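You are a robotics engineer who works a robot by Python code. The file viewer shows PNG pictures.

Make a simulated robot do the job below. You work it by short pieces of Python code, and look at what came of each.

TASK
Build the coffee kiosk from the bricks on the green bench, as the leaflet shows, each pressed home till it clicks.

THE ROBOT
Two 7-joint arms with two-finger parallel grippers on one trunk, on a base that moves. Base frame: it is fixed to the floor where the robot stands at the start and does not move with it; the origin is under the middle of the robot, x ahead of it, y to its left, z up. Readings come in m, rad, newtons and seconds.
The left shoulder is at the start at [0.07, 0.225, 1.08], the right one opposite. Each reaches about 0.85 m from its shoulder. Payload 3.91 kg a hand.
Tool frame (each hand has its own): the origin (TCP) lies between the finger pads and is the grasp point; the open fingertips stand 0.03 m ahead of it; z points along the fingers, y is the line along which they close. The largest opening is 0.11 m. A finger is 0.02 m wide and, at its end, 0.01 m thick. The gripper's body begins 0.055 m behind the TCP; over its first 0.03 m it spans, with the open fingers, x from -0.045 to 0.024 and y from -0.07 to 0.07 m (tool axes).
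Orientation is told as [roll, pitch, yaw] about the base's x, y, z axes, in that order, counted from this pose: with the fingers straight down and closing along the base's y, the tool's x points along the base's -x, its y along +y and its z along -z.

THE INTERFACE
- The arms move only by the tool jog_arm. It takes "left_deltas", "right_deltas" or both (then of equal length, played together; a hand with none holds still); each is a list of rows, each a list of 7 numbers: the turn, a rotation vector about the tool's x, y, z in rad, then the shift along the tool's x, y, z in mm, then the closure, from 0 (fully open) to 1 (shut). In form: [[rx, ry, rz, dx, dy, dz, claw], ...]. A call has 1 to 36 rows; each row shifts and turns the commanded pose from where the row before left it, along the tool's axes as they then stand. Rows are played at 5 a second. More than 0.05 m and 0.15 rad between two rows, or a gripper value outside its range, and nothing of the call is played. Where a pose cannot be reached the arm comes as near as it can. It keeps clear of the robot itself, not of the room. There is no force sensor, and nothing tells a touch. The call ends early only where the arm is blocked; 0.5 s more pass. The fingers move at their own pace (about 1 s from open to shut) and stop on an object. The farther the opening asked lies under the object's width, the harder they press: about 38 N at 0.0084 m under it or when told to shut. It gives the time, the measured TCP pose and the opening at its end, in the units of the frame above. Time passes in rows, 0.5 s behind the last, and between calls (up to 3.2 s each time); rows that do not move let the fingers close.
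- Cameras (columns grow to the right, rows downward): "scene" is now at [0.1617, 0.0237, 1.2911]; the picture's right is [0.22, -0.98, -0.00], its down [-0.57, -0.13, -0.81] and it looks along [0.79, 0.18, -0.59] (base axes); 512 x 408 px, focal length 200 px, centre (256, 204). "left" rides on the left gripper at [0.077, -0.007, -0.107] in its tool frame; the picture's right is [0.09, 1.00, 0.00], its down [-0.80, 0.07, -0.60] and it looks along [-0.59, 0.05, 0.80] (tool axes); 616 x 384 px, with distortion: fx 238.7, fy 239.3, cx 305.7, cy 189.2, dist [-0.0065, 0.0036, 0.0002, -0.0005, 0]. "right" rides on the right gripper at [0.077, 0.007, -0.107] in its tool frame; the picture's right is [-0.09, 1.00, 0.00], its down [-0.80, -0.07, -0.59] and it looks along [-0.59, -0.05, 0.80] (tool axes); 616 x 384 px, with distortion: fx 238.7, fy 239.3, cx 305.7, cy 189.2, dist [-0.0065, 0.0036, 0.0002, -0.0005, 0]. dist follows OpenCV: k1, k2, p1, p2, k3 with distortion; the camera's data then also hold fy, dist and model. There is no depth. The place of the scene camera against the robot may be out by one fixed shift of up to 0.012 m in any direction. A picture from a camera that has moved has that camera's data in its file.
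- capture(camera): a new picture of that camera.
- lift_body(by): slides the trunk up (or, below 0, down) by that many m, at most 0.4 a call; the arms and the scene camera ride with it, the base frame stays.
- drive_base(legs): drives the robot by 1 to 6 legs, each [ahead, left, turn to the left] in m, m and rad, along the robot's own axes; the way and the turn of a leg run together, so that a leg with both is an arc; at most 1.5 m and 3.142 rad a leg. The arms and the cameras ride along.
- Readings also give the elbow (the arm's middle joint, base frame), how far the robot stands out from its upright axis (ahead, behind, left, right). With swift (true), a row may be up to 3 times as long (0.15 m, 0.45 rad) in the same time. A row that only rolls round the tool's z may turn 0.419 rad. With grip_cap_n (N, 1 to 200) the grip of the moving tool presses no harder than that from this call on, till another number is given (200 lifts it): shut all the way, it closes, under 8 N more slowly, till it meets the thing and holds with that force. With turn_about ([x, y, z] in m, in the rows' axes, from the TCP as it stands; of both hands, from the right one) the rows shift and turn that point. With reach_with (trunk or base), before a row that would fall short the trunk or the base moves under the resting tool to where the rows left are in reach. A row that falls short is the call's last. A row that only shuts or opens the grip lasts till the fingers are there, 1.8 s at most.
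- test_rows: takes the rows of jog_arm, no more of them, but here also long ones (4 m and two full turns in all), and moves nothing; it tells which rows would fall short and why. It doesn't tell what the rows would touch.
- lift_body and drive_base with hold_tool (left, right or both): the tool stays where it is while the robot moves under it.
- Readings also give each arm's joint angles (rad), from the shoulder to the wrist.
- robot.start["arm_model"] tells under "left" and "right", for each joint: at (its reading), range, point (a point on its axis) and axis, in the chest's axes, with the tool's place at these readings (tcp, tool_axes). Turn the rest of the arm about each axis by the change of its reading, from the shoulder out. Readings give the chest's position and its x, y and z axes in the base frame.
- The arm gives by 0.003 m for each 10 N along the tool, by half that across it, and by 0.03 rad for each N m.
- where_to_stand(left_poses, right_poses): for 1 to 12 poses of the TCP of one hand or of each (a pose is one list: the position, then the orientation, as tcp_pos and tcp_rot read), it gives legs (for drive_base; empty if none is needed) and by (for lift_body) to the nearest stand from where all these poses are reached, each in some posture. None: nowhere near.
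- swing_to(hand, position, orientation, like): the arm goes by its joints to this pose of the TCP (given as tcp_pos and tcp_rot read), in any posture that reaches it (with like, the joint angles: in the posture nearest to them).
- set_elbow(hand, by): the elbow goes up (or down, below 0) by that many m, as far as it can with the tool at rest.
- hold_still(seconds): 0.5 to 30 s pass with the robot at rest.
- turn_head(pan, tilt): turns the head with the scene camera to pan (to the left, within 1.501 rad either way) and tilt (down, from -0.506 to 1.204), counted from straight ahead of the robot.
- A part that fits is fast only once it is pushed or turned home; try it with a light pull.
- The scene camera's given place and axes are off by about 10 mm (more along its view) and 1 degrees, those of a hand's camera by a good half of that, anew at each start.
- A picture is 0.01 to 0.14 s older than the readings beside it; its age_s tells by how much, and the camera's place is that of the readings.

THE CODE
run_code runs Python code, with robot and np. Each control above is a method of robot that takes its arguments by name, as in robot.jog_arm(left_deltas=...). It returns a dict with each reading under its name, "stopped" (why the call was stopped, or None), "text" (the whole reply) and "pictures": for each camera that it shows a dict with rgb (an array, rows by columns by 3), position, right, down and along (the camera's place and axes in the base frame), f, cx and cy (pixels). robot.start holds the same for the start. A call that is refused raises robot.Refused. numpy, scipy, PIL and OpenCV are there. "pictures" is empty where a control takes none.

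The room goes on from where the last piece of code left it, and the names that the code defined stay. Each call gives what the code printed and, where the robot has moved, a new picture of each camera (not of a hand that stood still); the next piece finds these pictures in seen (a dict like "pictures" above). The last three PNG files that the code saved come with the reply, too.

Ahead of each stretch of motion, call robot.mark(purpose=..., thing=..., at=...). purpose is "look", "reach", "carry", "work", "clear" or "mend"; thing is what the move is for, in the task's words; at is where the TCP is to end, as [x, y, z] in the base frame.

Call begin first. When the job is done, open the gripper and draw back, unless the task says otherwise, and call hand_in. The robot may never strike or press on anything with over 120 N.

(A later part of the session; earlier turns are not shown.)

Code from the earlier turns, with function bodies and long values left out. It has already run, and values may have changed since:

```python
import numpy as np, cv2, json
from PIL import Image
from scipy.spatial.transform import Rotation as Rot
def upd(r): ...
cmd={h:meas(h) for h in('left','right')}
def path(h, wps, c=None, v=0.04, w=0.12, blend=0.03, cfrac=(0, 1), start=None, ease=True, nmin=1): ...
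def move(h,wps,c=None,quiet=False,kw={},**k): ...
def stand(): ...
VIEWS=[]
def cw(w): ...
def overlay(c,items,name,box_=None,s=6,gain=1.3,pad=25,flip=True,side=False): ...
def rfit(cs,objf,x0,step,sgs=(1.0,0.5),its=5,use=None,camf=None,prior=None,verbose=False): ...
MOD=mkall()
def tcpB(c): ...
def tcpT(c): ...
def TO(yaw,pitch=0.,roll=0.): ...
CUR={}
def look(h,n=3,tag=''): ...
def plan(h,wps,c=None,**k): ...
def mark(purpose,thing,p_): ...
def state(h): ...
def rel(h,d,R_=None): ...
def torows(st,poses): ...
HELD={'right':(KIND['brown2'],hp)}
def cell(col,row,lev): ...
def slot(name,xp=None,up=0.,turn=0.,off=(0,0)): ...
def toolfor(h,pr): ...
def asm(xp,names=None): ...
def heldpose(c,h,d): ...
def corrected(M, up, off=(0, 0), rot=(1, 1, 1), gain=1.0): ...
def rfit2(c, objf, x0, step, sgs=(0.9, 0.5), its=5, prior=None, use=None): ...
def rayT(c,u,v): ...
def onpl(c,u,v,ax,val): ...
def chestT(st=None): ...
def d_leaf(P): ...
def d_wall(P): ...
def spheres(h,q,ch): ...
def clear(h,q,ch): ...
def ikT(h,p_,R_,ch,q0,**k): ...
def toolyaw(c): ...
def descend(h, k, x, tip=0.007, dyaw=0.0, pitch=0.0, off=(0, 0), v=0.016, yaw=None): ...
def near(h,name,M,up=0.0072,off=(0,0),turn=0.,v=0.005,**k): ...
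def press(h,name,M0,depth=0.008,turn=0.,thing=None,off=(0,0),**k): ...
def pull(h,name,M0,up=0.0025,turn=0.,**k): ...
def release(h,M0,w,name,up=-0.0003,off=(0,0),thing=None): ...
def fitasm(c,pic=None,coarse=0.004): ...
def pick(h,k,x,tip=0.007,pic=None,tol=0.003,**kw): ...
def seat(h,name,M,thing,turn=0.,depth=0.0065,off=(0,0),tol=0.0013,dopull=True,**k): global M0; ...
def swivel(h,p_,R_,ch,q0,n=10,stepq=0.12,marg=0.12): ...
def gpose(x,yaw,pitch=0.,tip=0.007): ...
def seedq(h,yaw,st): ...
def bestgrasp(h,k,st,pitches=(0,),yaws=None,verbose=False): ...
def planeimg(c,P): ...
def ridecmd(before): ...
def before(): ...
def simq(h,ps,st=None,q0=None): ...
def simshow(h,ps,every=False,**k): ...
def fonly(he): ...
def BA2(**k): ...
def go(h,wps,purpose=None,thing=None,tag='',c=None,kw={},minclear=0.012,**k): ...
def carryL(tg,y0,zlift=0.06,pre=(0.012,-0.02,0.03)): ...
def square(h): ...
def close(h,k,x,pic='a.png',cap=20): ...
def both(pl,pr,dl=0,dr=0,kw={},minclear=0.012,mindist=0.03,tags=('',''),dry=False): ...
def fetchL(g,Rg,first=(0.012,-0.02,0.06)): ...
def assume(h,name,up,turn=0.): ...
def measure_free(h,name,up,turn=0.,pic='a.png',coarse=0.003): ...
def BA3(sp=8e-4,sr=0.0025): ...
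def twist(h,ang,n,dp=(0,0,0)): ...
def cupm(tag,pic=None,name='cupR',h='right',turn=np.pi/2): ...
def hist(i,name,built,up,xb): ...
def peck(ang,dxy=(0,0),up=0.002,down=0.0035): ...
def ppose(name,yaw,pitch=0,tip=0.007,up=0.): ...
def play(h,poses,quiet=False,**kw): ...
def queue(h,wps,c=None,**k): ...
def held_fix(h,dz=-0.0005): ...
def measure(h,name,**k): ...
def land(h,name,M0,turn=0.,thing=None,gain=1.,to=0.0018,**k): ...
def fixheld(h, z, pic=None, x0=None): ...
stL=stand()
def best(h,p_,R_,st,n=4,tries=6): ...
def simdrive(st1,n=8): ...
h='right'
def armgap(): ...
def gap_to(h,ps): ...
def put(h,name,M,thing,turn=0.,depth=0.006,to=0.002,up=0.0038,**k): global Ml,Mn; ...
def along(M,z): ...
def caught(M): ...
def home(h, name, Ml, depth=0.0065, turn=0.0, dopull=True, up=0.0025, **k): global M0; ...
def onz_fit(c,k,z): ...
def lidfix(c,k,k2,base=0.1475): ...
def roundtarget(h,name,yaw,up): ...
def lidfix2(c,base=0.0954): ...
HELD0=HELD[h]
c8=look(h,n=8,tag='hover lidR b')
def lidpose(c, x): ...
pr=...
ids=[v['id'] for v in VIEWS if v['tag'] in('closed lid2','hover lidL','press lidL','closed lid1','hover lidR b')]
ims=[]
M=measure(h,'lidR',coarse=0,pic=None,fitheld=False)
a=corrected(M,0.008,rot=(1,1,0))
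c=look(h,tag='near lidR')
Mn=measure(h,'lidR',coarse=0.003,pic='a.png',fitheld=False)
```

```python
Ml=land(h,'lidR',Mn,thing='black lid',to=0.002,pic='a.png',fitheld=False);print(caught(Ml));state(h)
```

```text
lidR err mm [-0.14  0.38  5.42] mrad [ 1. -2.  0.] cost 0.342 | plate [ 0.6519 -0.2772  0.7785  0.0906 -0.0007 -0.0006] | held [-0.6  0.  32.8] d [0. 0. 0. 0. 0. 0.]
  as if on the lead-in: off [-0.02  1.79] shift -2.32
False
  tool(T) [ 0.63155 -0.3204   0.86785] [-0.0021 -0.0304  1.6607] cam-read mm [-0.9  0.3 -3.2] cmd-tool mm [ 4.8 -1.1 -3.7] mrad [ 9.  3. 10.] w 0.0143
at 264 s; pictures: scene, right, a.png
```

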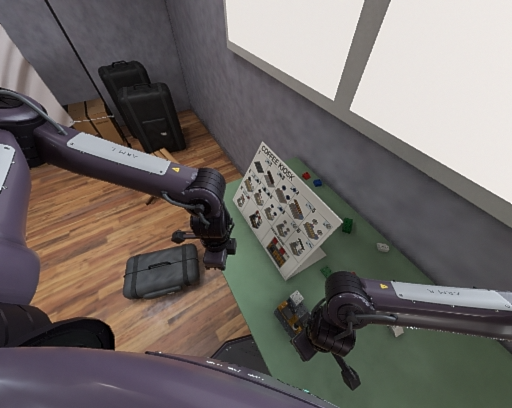

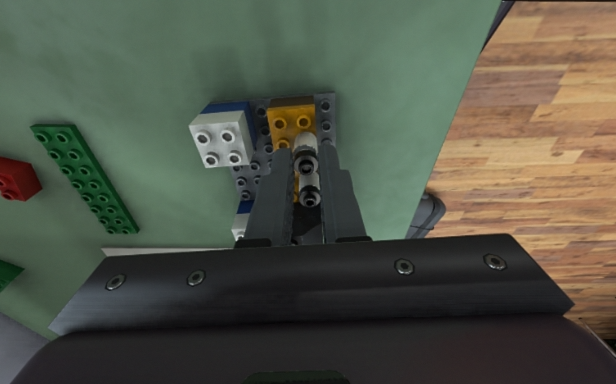

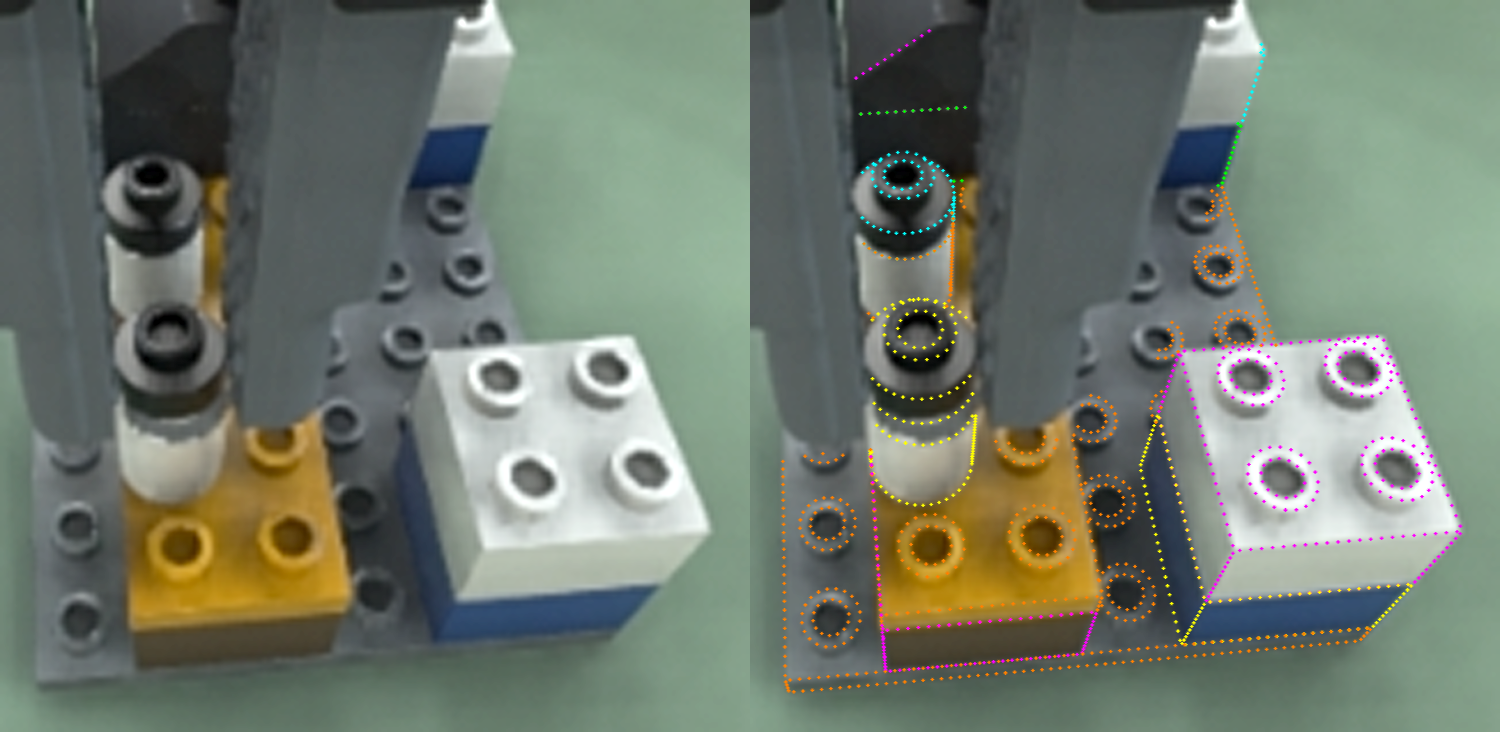

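```python
HELD[h]=('lid',(np.array([-0.00121,0.00005,0.0338]),HELD[h][1][1]))
M=measure(h,'lidR',coarse=0,pic=None,fitheld=False)
Mv=dict(M);Mv['e']=np.r_[M['e'][:2],0.001]
mark('mend','black lid',toolfor(h,slot('lidR',turn=np.pi/2))[0])
b=corrected(Mv,0.0056,rot=(0,0,0));b0=(np.r_[cmd[h][0][:2],b[0][2]],b[1]);a=corrected(Mv,0.0024,rot=(0,0,0))
r=play(h,[(*b0,1.),(*b,1.),(*b,1.),((a[0]+b[0])/2,a[1],1.),(*a,1.)],quiet=True);look(h,tag='reland lidR');Ml=measure(h,'lidR',coarse=0.002,pic='a.png',fitheld=False);Ml['to']=0.0024;print(caught(Ml));state(h)
```

```text
lidR err mm [-0.16  0.96  4.47] mrad [ 1. -2.  0.] cost 0.341 | plate [ 0.6519 -0.2771  0.7784  0.0906 -0.0007 -0.0007] | held [-1.2  0.1 33.8] d [0. 0. 0. 0. 0. 0.]
lidR err mm [ 0.17 -1.    3.11] mrad [ 0. -0.  0.] cost 0.325 | plate [ 0.6521 -0.2775  0.7788  0.0878  0.0013 -0.0003] | held [-1.2  0.1 33.8] d [0. 0. 0. 0. 0. 0.]
  as if on the lead-in: off [ 0.17 -0.99] shift -0.01
False
  tool(T) [ 0.63214 -0.32273  0.86684] [-0.0009 -0.0316  1.6611] cam-read mm [-0.3  0.6 -0.5] cmd-tool mm [ 4.4  0.3 -1.3] mrad [8. 2. 9.] w 0.0143
at 266 s; pictures: scene, a.png
```

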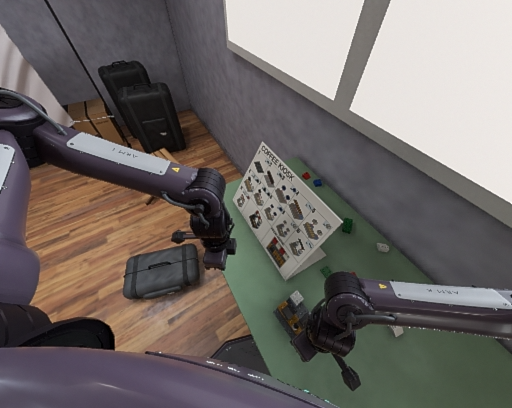

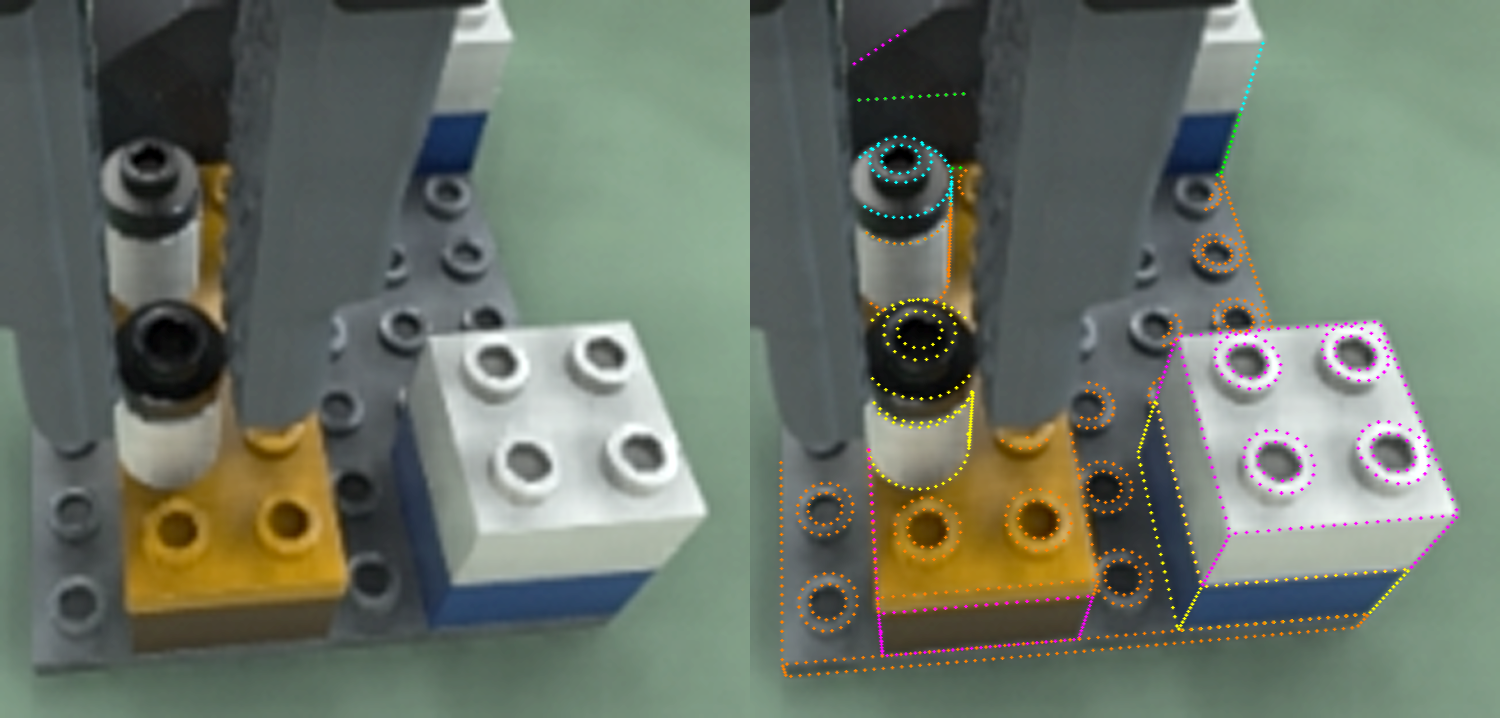

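```python
c=look(h,n=8,tag='reland lidR b')
def strip(ids,name,box=(288,136,324,186),s=9):
    ims=[]
    for i in ids:
        im=cv2.resize(VIEWS[i]['rgb'][box[1]:box[3],box[0]:box[2]],None,fx=s,fy=s,interpolation=cv2.INTER_CUBIC)[::-1,::-1];im=(255*np.clip(im/255.*1.6,0,1)**0.6).astype(np.uint8).copy()
        for y in range(0,im.shape[0],2*s): cv2.line(im,(0,y),(10,y),(255,255,0),1)
        cv2.putText(im,VIEWS[i]['tag'],(14,14),0,0.5,(255,255,255),1);ims.append(im)
    Image.fromarray(np.concatenate(ims,1)).save(name)
strip([134,142,143,c['id']],'a.png',s=10)
HELD0=HELD[h];ims=[]
for a in (-0.4,-0.3,-0.2,-0.1,0,0.1):
    x,cost,sd=rfit(c,lambda x,c:[(MOD['lid'],lidpose(c,x),0)],[0,0,0,a],[3e-4,3e-4,0,0]);pr=lidpose(c,x);print(a,(x[:3]*1000).round(2),cost,'axis in tool',(tcpT(c)[1].T@pr[1][:,2]).round(3))
    ims.append(overlay(c,[(MOD['lid'],pr)],None,[286,142,326,182],s=9,gain=2.2))
Image.fromarray(np.concatenate([np.concatenate(ims[:3],1),np.concatenate(ims[3:],1)])).save('b.png')
```

```text
-0.4 [0.54 0.3  0.  ] 0.542 axis in tool [ 0.361  0.    -0.932]
-0.3 [0.37 0.37 0.  ] 0.465 axis in tool [ 0.266  0.    -0.964]
-0.2 [0.24 0.51 0.  ] 0.401 axis in tool [ 0.169  0.    -0.986]
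-0.1 [0.21 0.43 0.  ] 0.344 axis in tool [ 0.07   0.    -0.998]
0 [0.13 0.35 0.  ] 0.381 axis in tool [-0.03  0.   -1.  ]
0.1 [0.12 0.47 0.  ] 0.444 axis in tool [-0.13   0.    -0.992]
at 266 s; pictures: a.png, b.png
```

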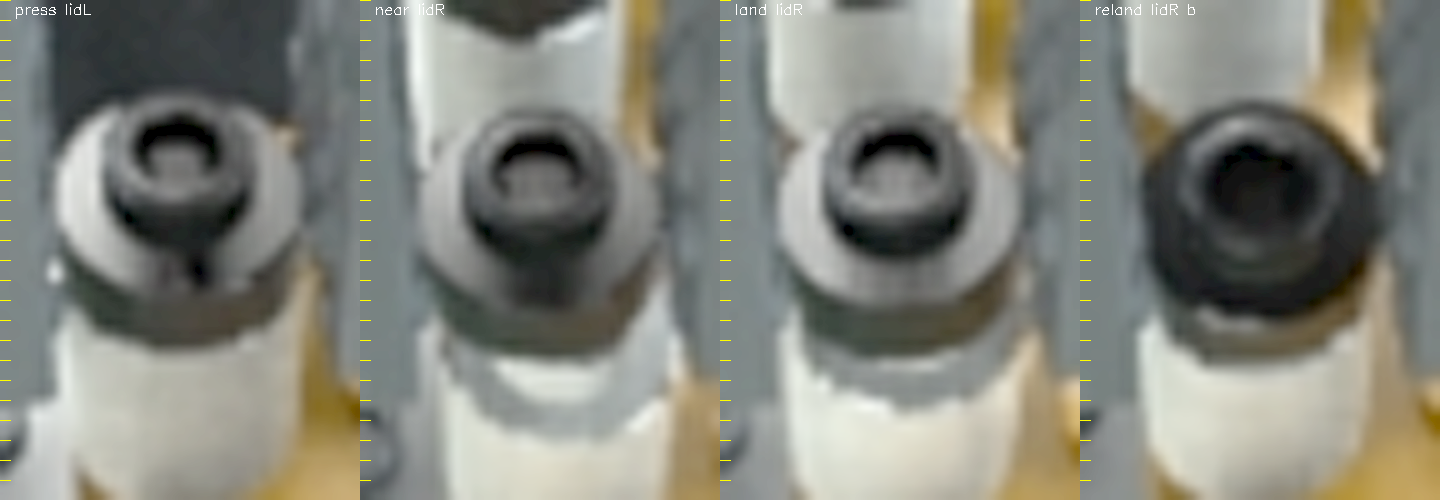

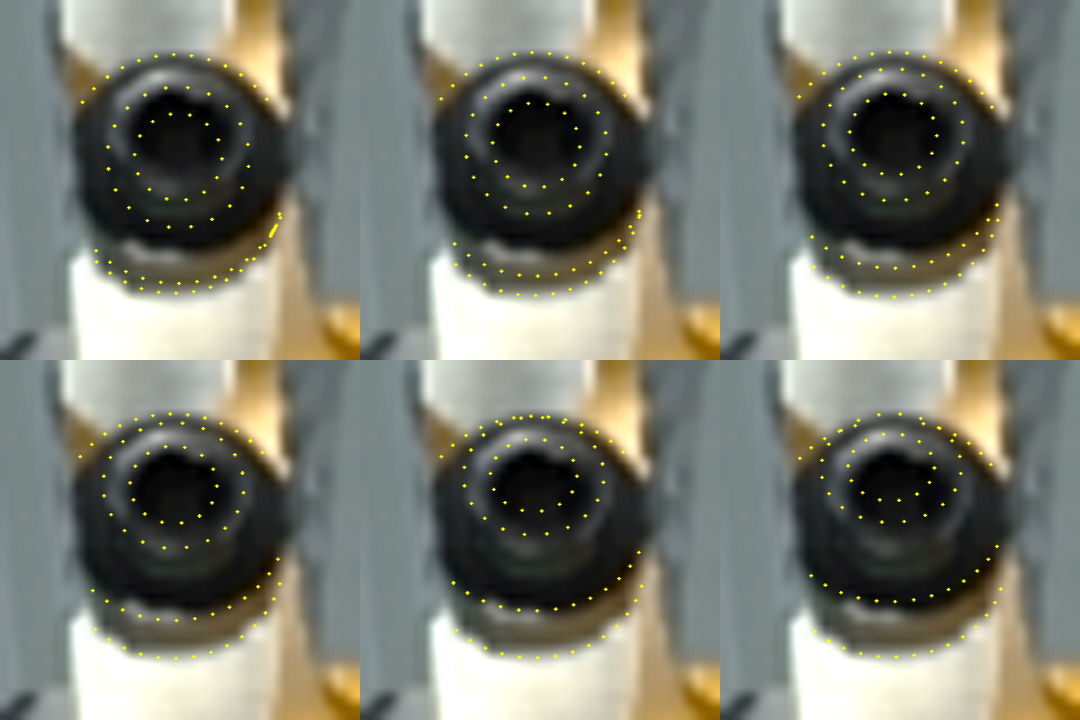

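```python
d=Ml['Rp']@np.array([-0.0001,0.0016,-0.0005])
r=play(h,path(h,[rel(h,d)],v=0.0008,ease=False,nmin=2),quiet=True);c=look(h,n=6,tag='nudge lidR');M=measure(h,'lidR',coarse=0.002,pic='a.png',fitheld=False);print(caught(M));state(h)
strip([134,143,145,c['id']],'b.png',s=10)
```

```text
lidR err mm [-0.13 -0.58  2.58] mrad [-3. -1.  0.] cost 0.331 | plate [ 0.6526 -0.2771  0.78    0.0877  0.     -0.0002] | held [-1.2  0.1 33.8] d [0. 0. 0. 0. 0. 0.]
  as if on the lead-in: off [-0.16 -0.89] shift 0.52
False
  tool(T) [ 0.63229 -0.32175  0.86751] [-0.0013 -0.0275  1.6604] cam-read mm [-0.7  0.2 -0.5] cmd-tool mm [ 4.   0.9 -2.5] mrad [11.  3. 10.] w 0.0143
at 266 s; pictures: scene, a.png, b.png
```

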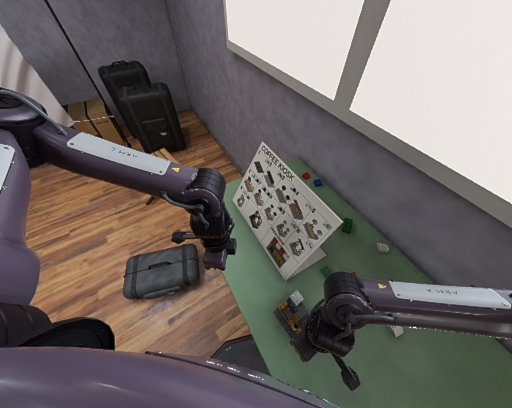

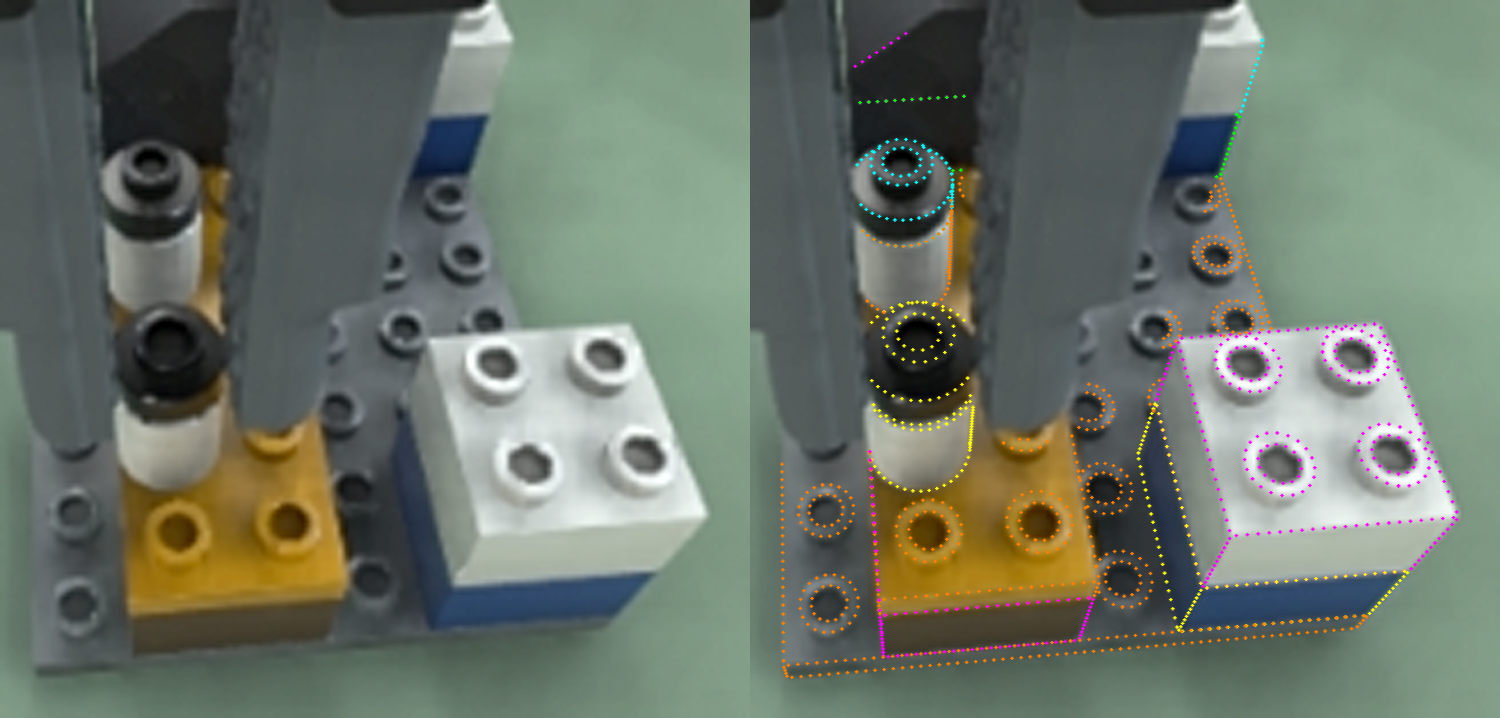

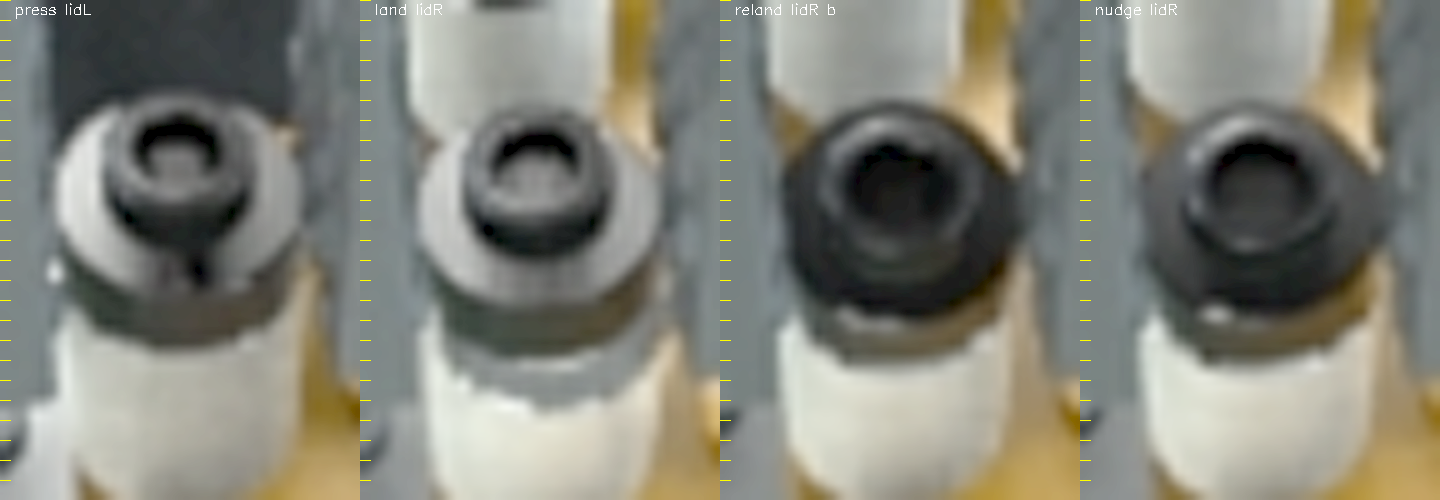

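```python
mark('work','black lid',toolfor(h,slot('lidR',turn=np.pi/2))[0])
d1=M['Rp']@np.array([0,0.0009,-0.0003]);d2=M['Rp']@np.array([0,0.0009,-0.0028])
r=play(h,[(*rel(h,d1),1.),(*rel(h,(d1+d2)/2),1.),(*rel(h,d2),1.)],quiet=True);c=look(h,n=6,tag='nudge2 lidR');M=measure(h,'lidR',coarse=0.002,pic='a.png',fitheld=False);print(caught(M));state(h)
strip([134,143,146,c['id']],'b.png',s=10)
```

```text
lidR err mm [-0.08 -0.14  0.99] mrad [-4.  0.  0.] cost 0.334 | plate [ 0.6509 -0.277   0.7783  0.0867  0.0008  0.0004] | held [-1.2  0.1 33.8] d [0. 0. 0. 0. 0. 0.]
  as if on the lead-in: off [-0.17 -1.41] shift 2.11
False
  tool(T) [ 0.63068 -0.3212   0.86425] [ 0.0007 -0.027   1.6608] cam-read mm [-0.8 -0.7 -1.2] cmd-tool mm [ 5.6  1.3 -2. ] mrad [12.  1. 10.] w 0.0143
at 267 s; pictures: scene, a.png, b.png
```

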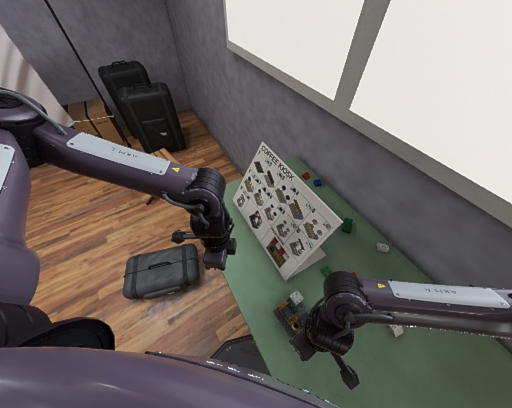

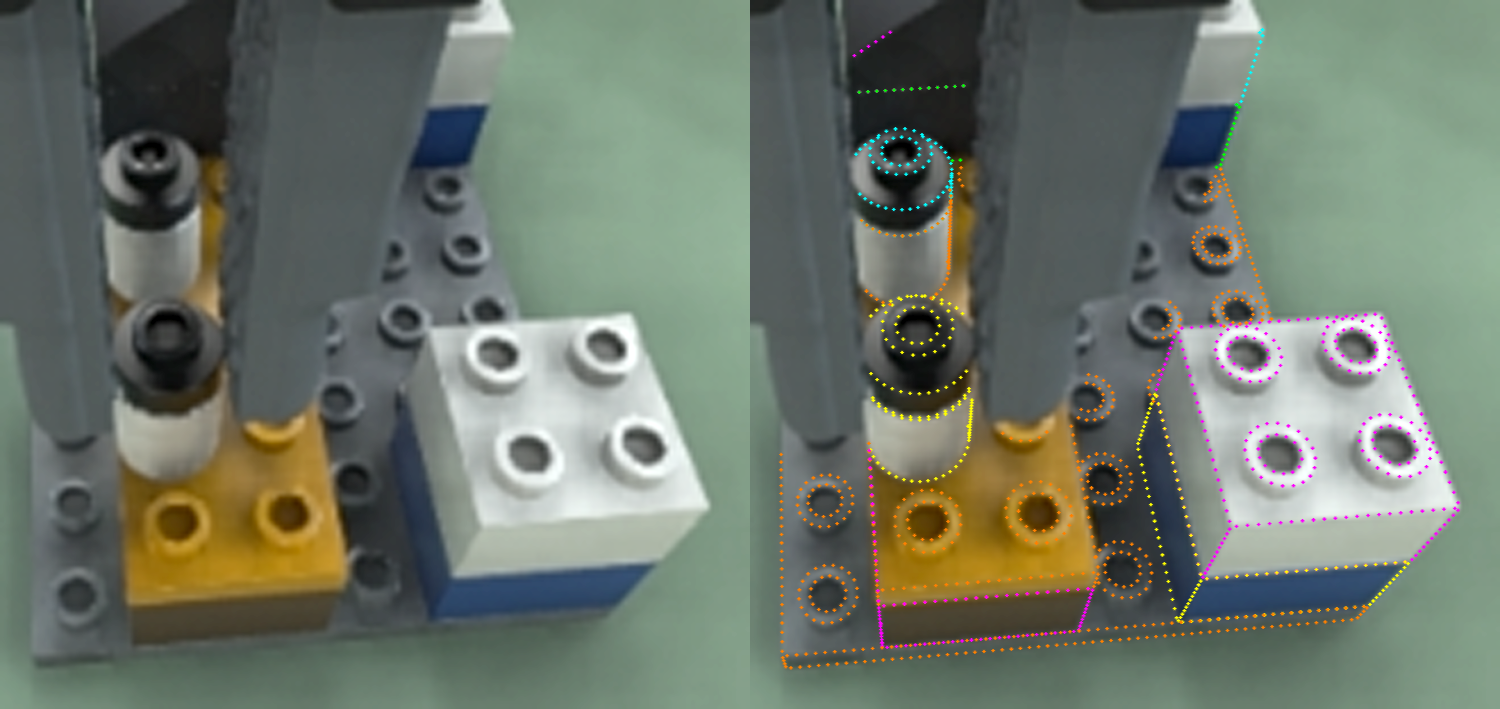

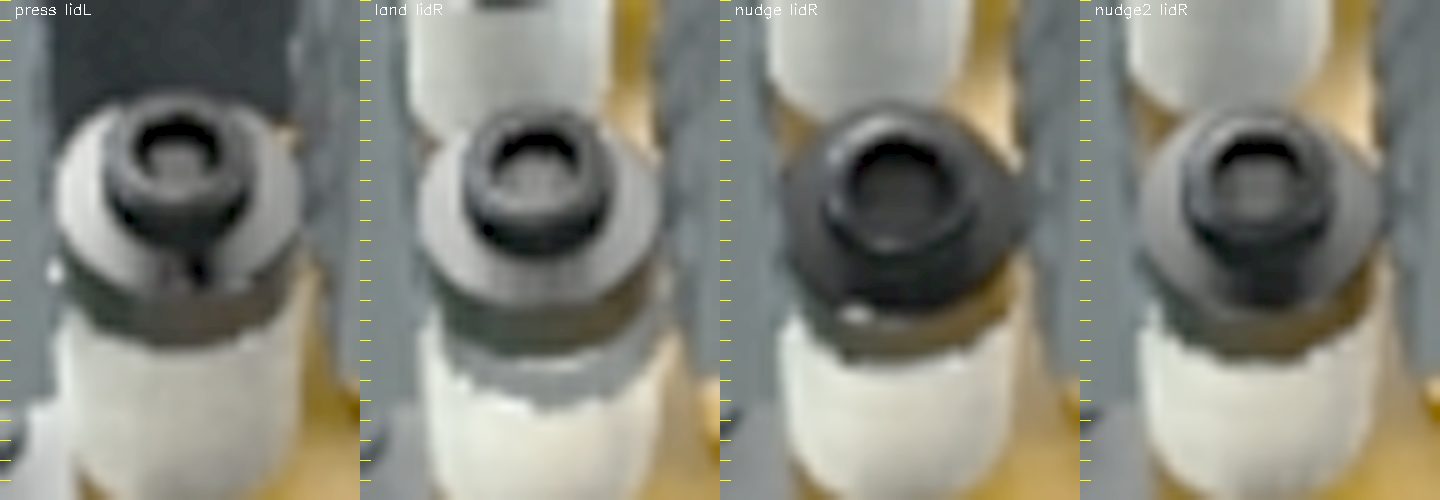

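```python
Mq=M;z_c=cmd[h][0][2]
r=play(h,path(h,[rel(h,(0,-0.0003,-0.004))],v=0.002,ease=False,nmin=2),quiet=True);c=look(h,n=6,tag='press lidR');M=measure(h,'lidR',coarse=0.002,pic=None,fitheld=False);state(h)
M0=dict(Mq);M0['e']=np.array([0,0,Mq['e'][2]-M['e'][2]-0.0012]);M0['er']=np.zeros(3);ip=c['id']
if M['e'][2]<0.0012:
    M=pull(h,'lidR',M0,up=0.0038,pic='a.png',ptilt=0.01,fitheld=False)
strip([134,147,ip,CUR[h]['id']],'b.png',s=10)
```

```text
lidR err mm [-0.04  0.    0.38] mrad [-0. -2.  0.] cost 0.322 | plate [ 0.6524 -0.2776  0.7798  0.0878  0.001  -0.0003] | held [-1.2  0.1 33.8] d [0. 0. 0. 0. 0. 0.]
  tool(T) [ 0.63215 -0.32182  0.86511] [-0.002  -0.0311  1.6631] cam-read mm [ 0.8 -0.7 -0.2] cmd-tool mm [ 4.1  1.6 -6.9] mrad [8. 3. 7.] w 0.0143
lidR err mm [-0.02  0.16  0.83] mrad [12.  1.  0.] cost 0.341 | plate [ 0.6513 -0.2793  0.7812  0.0892 -0.0146 -0.004 ] | held [-1.2  0.1 33.8] d [0. 0. 0. 0. 0. 0.]
  hand rose mm 2.5 2.4
at 269 s; pictures: scene, a.png, b.png
```

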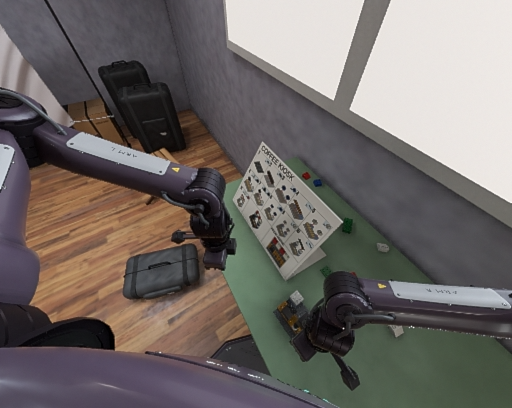

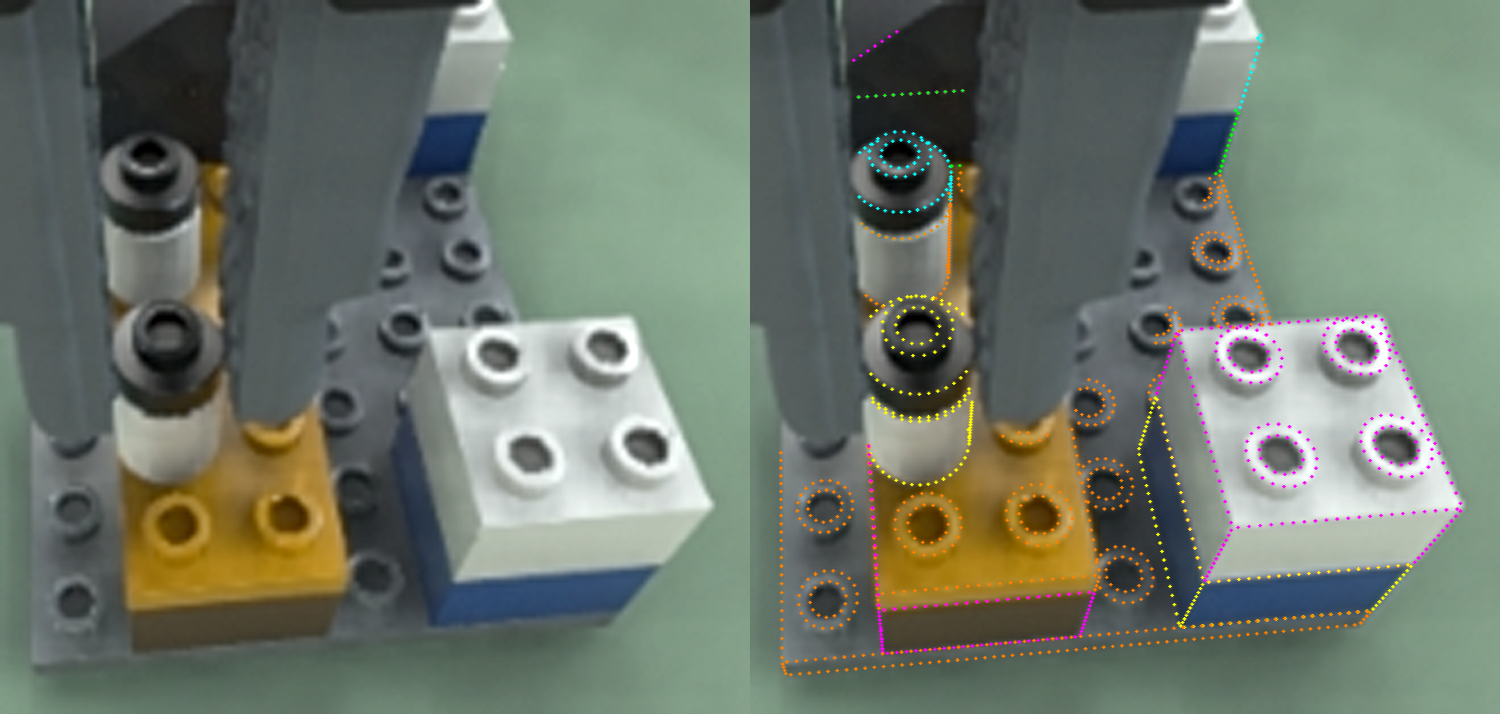

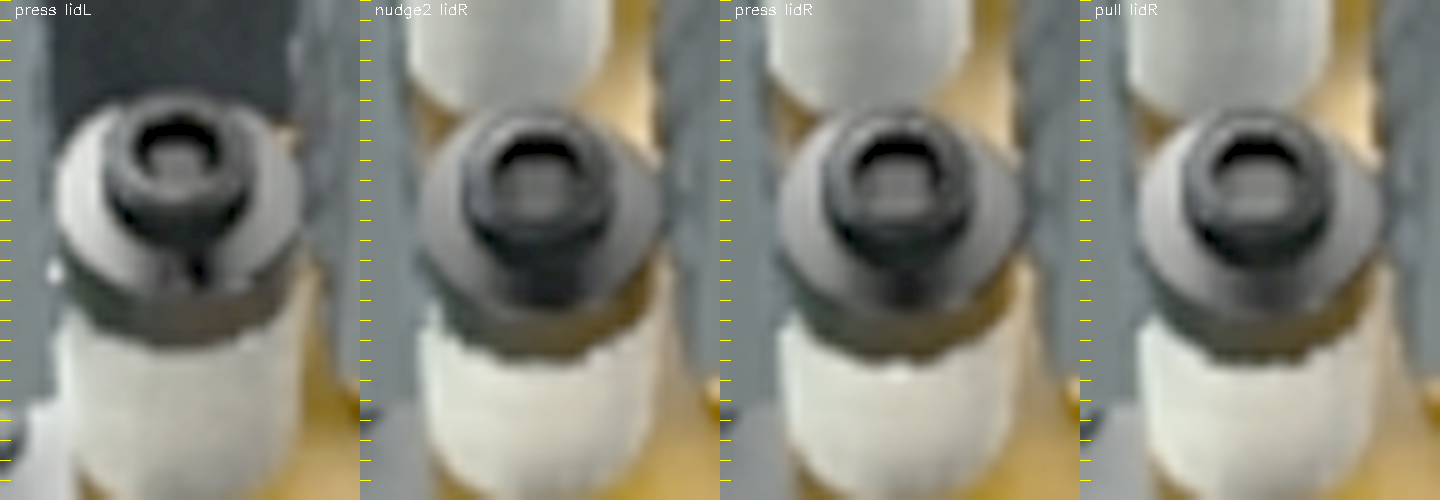

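```python
release(h,M0,0.026,'lidR',thing='black lid')
x=measure_free(h,'lidR',0.,pic='a.png')
tp,tR=tcpT(CUR['right'])
pr=plan('right',[(tp+[0,0,0.035],tR),(tp+[0.05,-0.025,0.06],TO(1.62)),(np.array([0.88,-0.375,0.93]),TO(1.555))],c=cw(0.046),cfrac=(0.4,1),blend=0.02)
pl=plan('left',[(np.array([0.615,-0.225,0.96]),TO(-0.75))],v=0.035)
both(pl,pr,dl=5,dry=True)
both(pl,pr,dl=5,tags=('travel','travel'))
lg=simdrive(stL);print(lg)
```

```text
released lidR w 0.0266 t 270.2
lidR free: off mm [ 0.03  0.13 -0.43] yaw,tilts mrad [0. 1. 2.] cost 0.376 plate [ 0.6516 -0.2767  0.7795  0.0837  0.0015 -0.0002]
sim rows 13 max err 0.0001 leaflet (np.float64(0.115), 'body') row 12 wall (np.float64(0.417), 'body') row 12 end q [ 1.62  0.1  -1.98  1.99 -1.19 -0.12  1.93]
sim rows 13 max err 0.0001 leaflet (np.float64(0.127), 'body') row 0 wall (np.float64(0.166), 'body') row 8 end q [ 1.49  1.17 -1.96  1.94 -1.14 -0.18  1.48]
arm to arm 0.154 row 0 of 13
every row is in reach
sim rows 13 max err 0.0001 leaflet (np.float64(0.115), 'body') row 12 wall (np.float64(0.417), 'body') row 12 end q [ 1.62  0.1  -1.98  1.99 -1.19 -0.12  1.93]
sim rows 13 max err 0.0001 leaflet (np.float64(0.127), 'body') row 0 wall (np.float64(0.166), 'body') row 8 end q [ 1.49  1.17 -1.96  1.94 -1.14 -0.18  1.48]
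arm to arm 0.154 row 0 of 13
left travel t 273.9 q [ 1.57  0.13 -1.93  2.02 -1.24 -0.15  1.93] 0.122 body 0.423 body
  tool(T) [ 0.61492 -0.22632  0.96167] [-0.0034 -0.0018 -0.7567] cam-read mm [ 0.6 -1.2  1. ] cmd-tool mm [ 3.5  1.6 -0.9] mrad [ 6. -0.  4.] w 0.0262
right travel t 273.9 q [ 1.49  1.18 -1.94  1.97 -1.17 -0.2   1.52] 0.17 body 0.17 body
  tool(T) [ 0.88023 -0.3767   0.93062] [0.0012 0.0035 1.5576] cam-read mm [ 0.1 -0.3 -0.2] cmd-tool mm [ 4.6  2.6 -1.5] mrad [12.  1.  8.] w 0.0464
[ 0.391 -0.418  0.752] [[0.611, -0.229, 0.964], 0.125, 'body', 0.425, 'body', [0.878, -0.38, 0.936], 0.171, 'body', 0.172, 'body']
[ 0.362 -0.37   0.559] [[0.613, -0.226, 0.964], 0.126, 'body', 0.42, 'body', [0.847, -0.425, 0.936], 0.205, 'body', 0.196, 'body']
[ 0.342 -0.317  0.367] [[0.616, -0.224, 0.964], 0.128, 'body', 0.417, 'body', [0.808, -0.464, 0.936], 0.236, 'body', 0.23, 'body']
[ 0.333 -0.261  0.175] [[0.62, -0.222, 0.964], 0.125, 'body', 0.417, 'body', [0.762, -0.494, 0.936], 0.265, 'body', 0.274, 'body']
[ 0.334 -0.204 -0.017] [[0.623, -0.221, 0.964], 0.119, 'body', 0.379, 'upper', [0.711, -0.515, 0.936], 0.289, 'body', 0.327, 'body']
[ 0.347 -0.149 -0.209] [[0.627, -0.221, 0.964], 0.118, 'body', 0.327, 'upper', [0.657, -0.526, 0.936], 0.311, 'body', 0.385, 'body']
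[ 0.369 -0.097 -0.401] [[0.631, -0.222, 0.964], 0.121, 'body', 0.281, 'upper', [0.602, -0.527, 0.936], 0.328, 'body', 0.447, 'body']
[ 0.402 -0.051 -0.594] [[0.634, -0.223, 0.964], 0.127, 'cam', 0.242, 'upper', [0.548, -0.517, 0.936], 0.341, 'body', 0.511, 'body']
[0.04249033556461281, 0.39387551684141076, -1.3450000000000002]
at 274 s; pictures: scene, right, left, a.png
```

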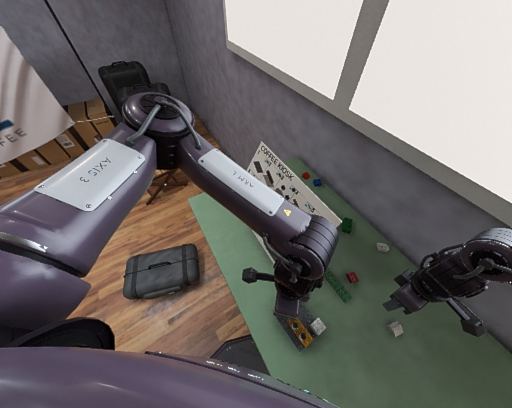

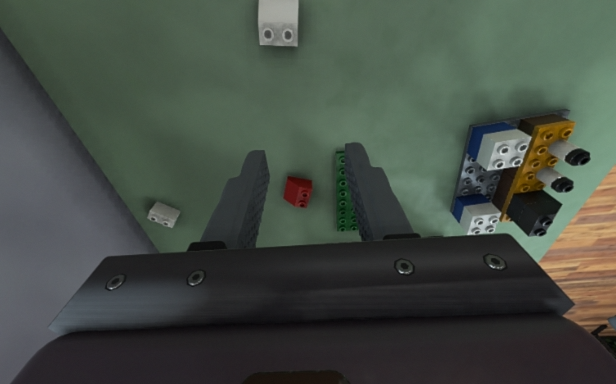

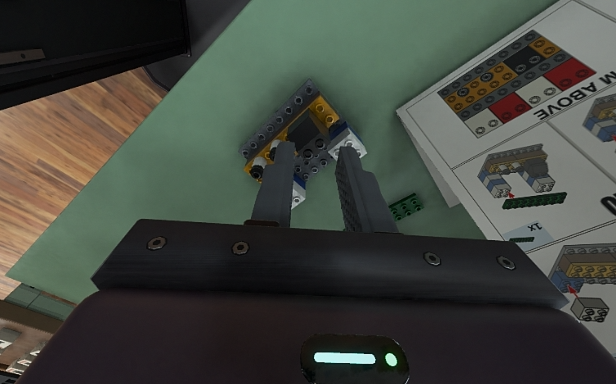

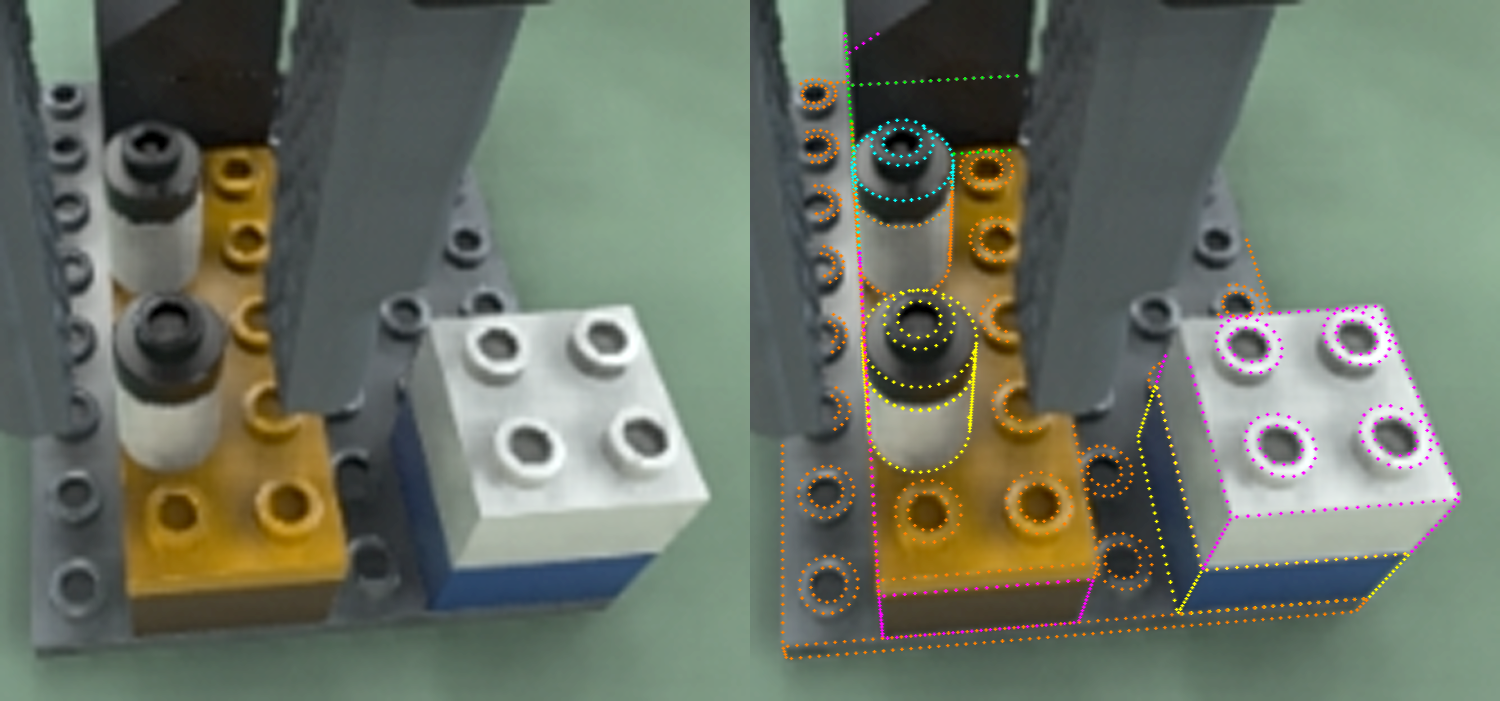

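```python
mark('reach','blue 2x2 brick',[0.634,-0.223,0.96])
b=before();r=upd(robot.drive_base(legs=[lg]));print(r['stopped'],[l for l in r['text'].split('\n') if 'cut' in l or 'bump' in l]);ridecmd(b)
for hh in ('left','right'): look(hh,tag='at L2');state(hh)
st=stand();print(st)
xa=fitasm(CUR['left'],coarse=0.008,pic='a.png')
for k,pts in (('blue4',(0,)),('blue2',(-0.3,-0.4,-0.5)),('white3',(0,)),('white4',(0,)),('rs2',(-0.15,-0.25))):
    print(k,[(float(r_[0]),float(r_[1]),r_[2],r_[3][1],r_[3][3]) for r_ in bestgrasp('left',k,st,pitches=pts)][:6])
```

```text
None ['cut short: leg 1']
  tool(T) [ 0.63537 -0.22461  0.96139] [-0.0039  0.0005 -2.096 ] cam-read mm [ 0.9 -0.8 -0.5] cmd-tool mm [ 0.5 -2.4  0.5] mrad [-1. -6.  4.] w 0.0262
  tool(T) [ 0.55107 -0.51852  0.9302 ] [0.0041 0.001  0.2178] cam-read mm [ 0.9 -0.2 -0.8] cmd-tool mm [ 2.6 -3.4 -0.9] mrad [  1. -10.   9.] w 0.0464
[ 0.40411 -0.04864 -0.5875   1.3267 ]
assembly [ 0.651  -0.2782  0.7792  0.0841 -0.0016  0.0005] 0.39
blue4 [(0.062, 1.97, 0, 'fore', 'body'), (0.054, -1.17, 0, 'fore', 'body'), (0.028, -2.74, 0, 'fore', 'cam')]
blue2 [(0.023, -0.35, -0.5, 'fore', 'body'), (0.014, -0.35, -0.4, 'cam', 'body'), (0.004, -0.35, -0.3, 'cam', 'body'), (-0.021, 1.22, -0.5, 'fore', 'body'), (-0.025, 1.22, -0.4, 'fore', 'body'), (-0.028, 1.22, -0.3, 'fore', 'body')]
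white3 [(0.039, 1.22, 0, 'wrist', 'wrist'), (0.039, 2.79, 0, 'wrist', 'cam'), (0.039, -1.92, 0, 'wrist', 'wrist'), (0.028, -0.35, 0, 'cam', 'wrist')]
white4 [(0.033, 2.36, 0, 'wrist', 'cam'), (0.008, -2.35, 0, 'body', 'cam'), (-0.013, -0.78, 0, 'cam', 'wrist')]
rs2 [(0.027, 0.16, -0.25, 'cam', 'body'), (0.018, 0.16, -0.15, 'cam', 'body'), (-0.014, -1.41, -0.25, 'fore', 'body'), (-0.016, -1.41, -0.15, 'fore', 'body'), (-0.018, 1.73, -0.15, 'fore', 'body'), (-0.02, 1.73, -0.25, 'fore', 'body')]
at 278 s; pictures: scene, right, left, a.png
```

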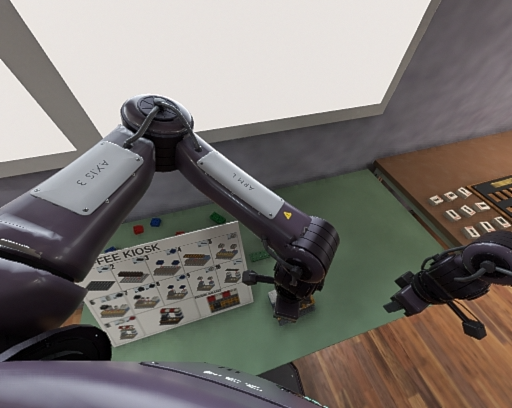

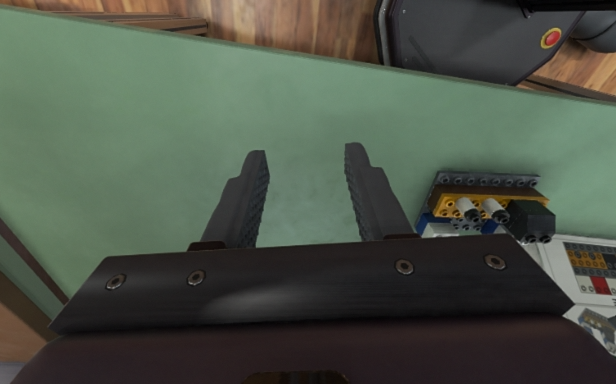

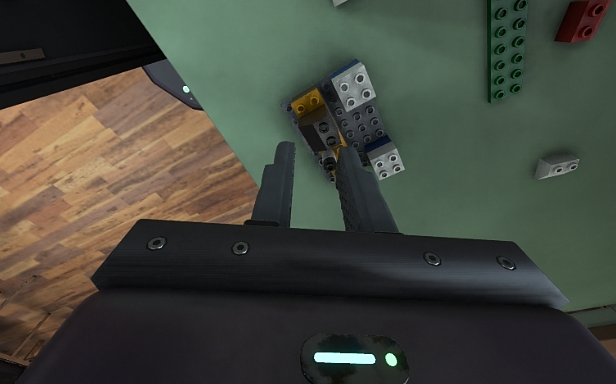

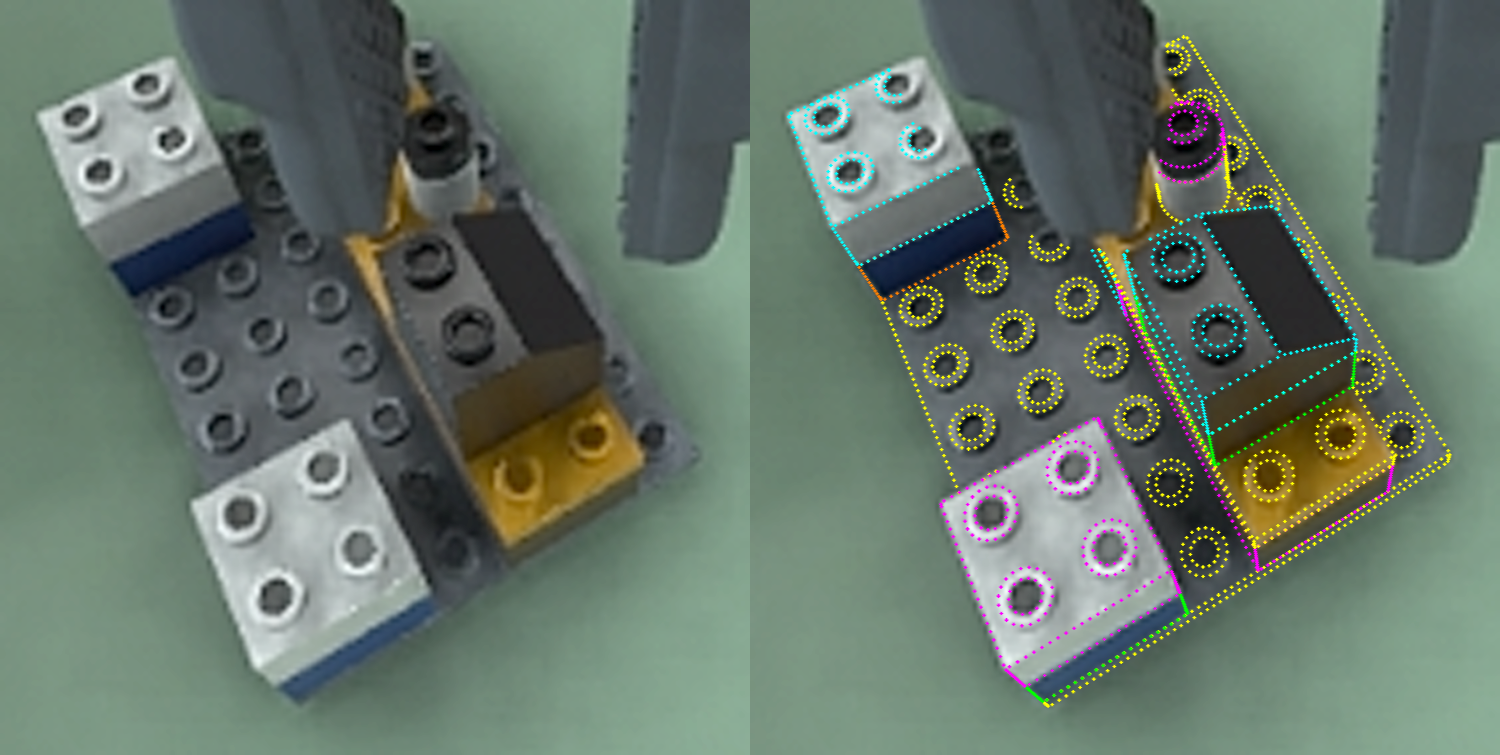

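```python
print(r['text'])
v=VIEWS[-1]
sc=robot.capture(camera='scene')['pictures']['scene']
print([k for k in seen], {k:v for k,v in r.items() if k in('cut short','stopped')})
# the case seen from the right-hand stand
for v in VIEWS:
    if v['tag'] in('aside','travel','at R','at L2','left first','at L'): print(v['id'],v['h'],v['tag'],v['stand'].round(3))
```

```text
time: 277.7
left_tcp_pos: [0.6728, 0.0188, 0.9619]
left_tcp_rot: [-0.003, 0.0, -1.731]
left_gripper_width: 0.0262
left_joint angles: [1.573, 0.127, -1.934, 2.016, -1.239, -0.154, 1.927]
left_elbow: [0.8083, 0.2527, 1.3176]
right_tcp_pos: [0.6994, -0.2864, 0.931]
right_tcp_rot: [0.006, 0.004, 0.585]
right_gripper_width: 0.0464
right_joint angles: [1.492, 1.185, -1.941, 1.972, -1.171, -0.197, 1.517]
right_elbow: [0.4776, -0.4294, 1.3137]
trunk travel left (down, up): [-0.823, 0.117]
robot x, y, heading: [0.3947, 0.0994, -0.221]
stands out: [0.452, 0.265, 0.314, 0.572]
chest position: [0.3977, 0.0945, 1.3267]
chest axes: [[0.9752, -0.2211, -0.0039], [0.2212, 0.9752, 0.002], [0.0034, -0.0028, 1.0]]
head pan, tilt: [0.3, 0.901]
cut short: leg 1
['scene', 'right', 'left'] {'stopped': None, 'cut short': 'leg 1'}
34 right at L [ 0.402 -0.051 -0.594  1.329]
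35 left left first [ 0.402 -0.051 -0.594  1.329]
116 left at R [ 0.391 -0.418  0.752  1.329]
117 right at R [ 0.391 -0.418  0.752  1.329]
118 left aside [ 0.391 -0.418  0.752  1.327]
151 left travel [ 0.391 -0.418  0.752  1.328]
152 right travel [ 0.391 -0.418  0.752  1.328]
153 left at L2 [ 0.404 -0.049 -0.588  1.327]
154 right at L2 [ 0.404 -0.049 -0.588  1.327]
at 278 s; pictures: none, as the robot has not moved
```

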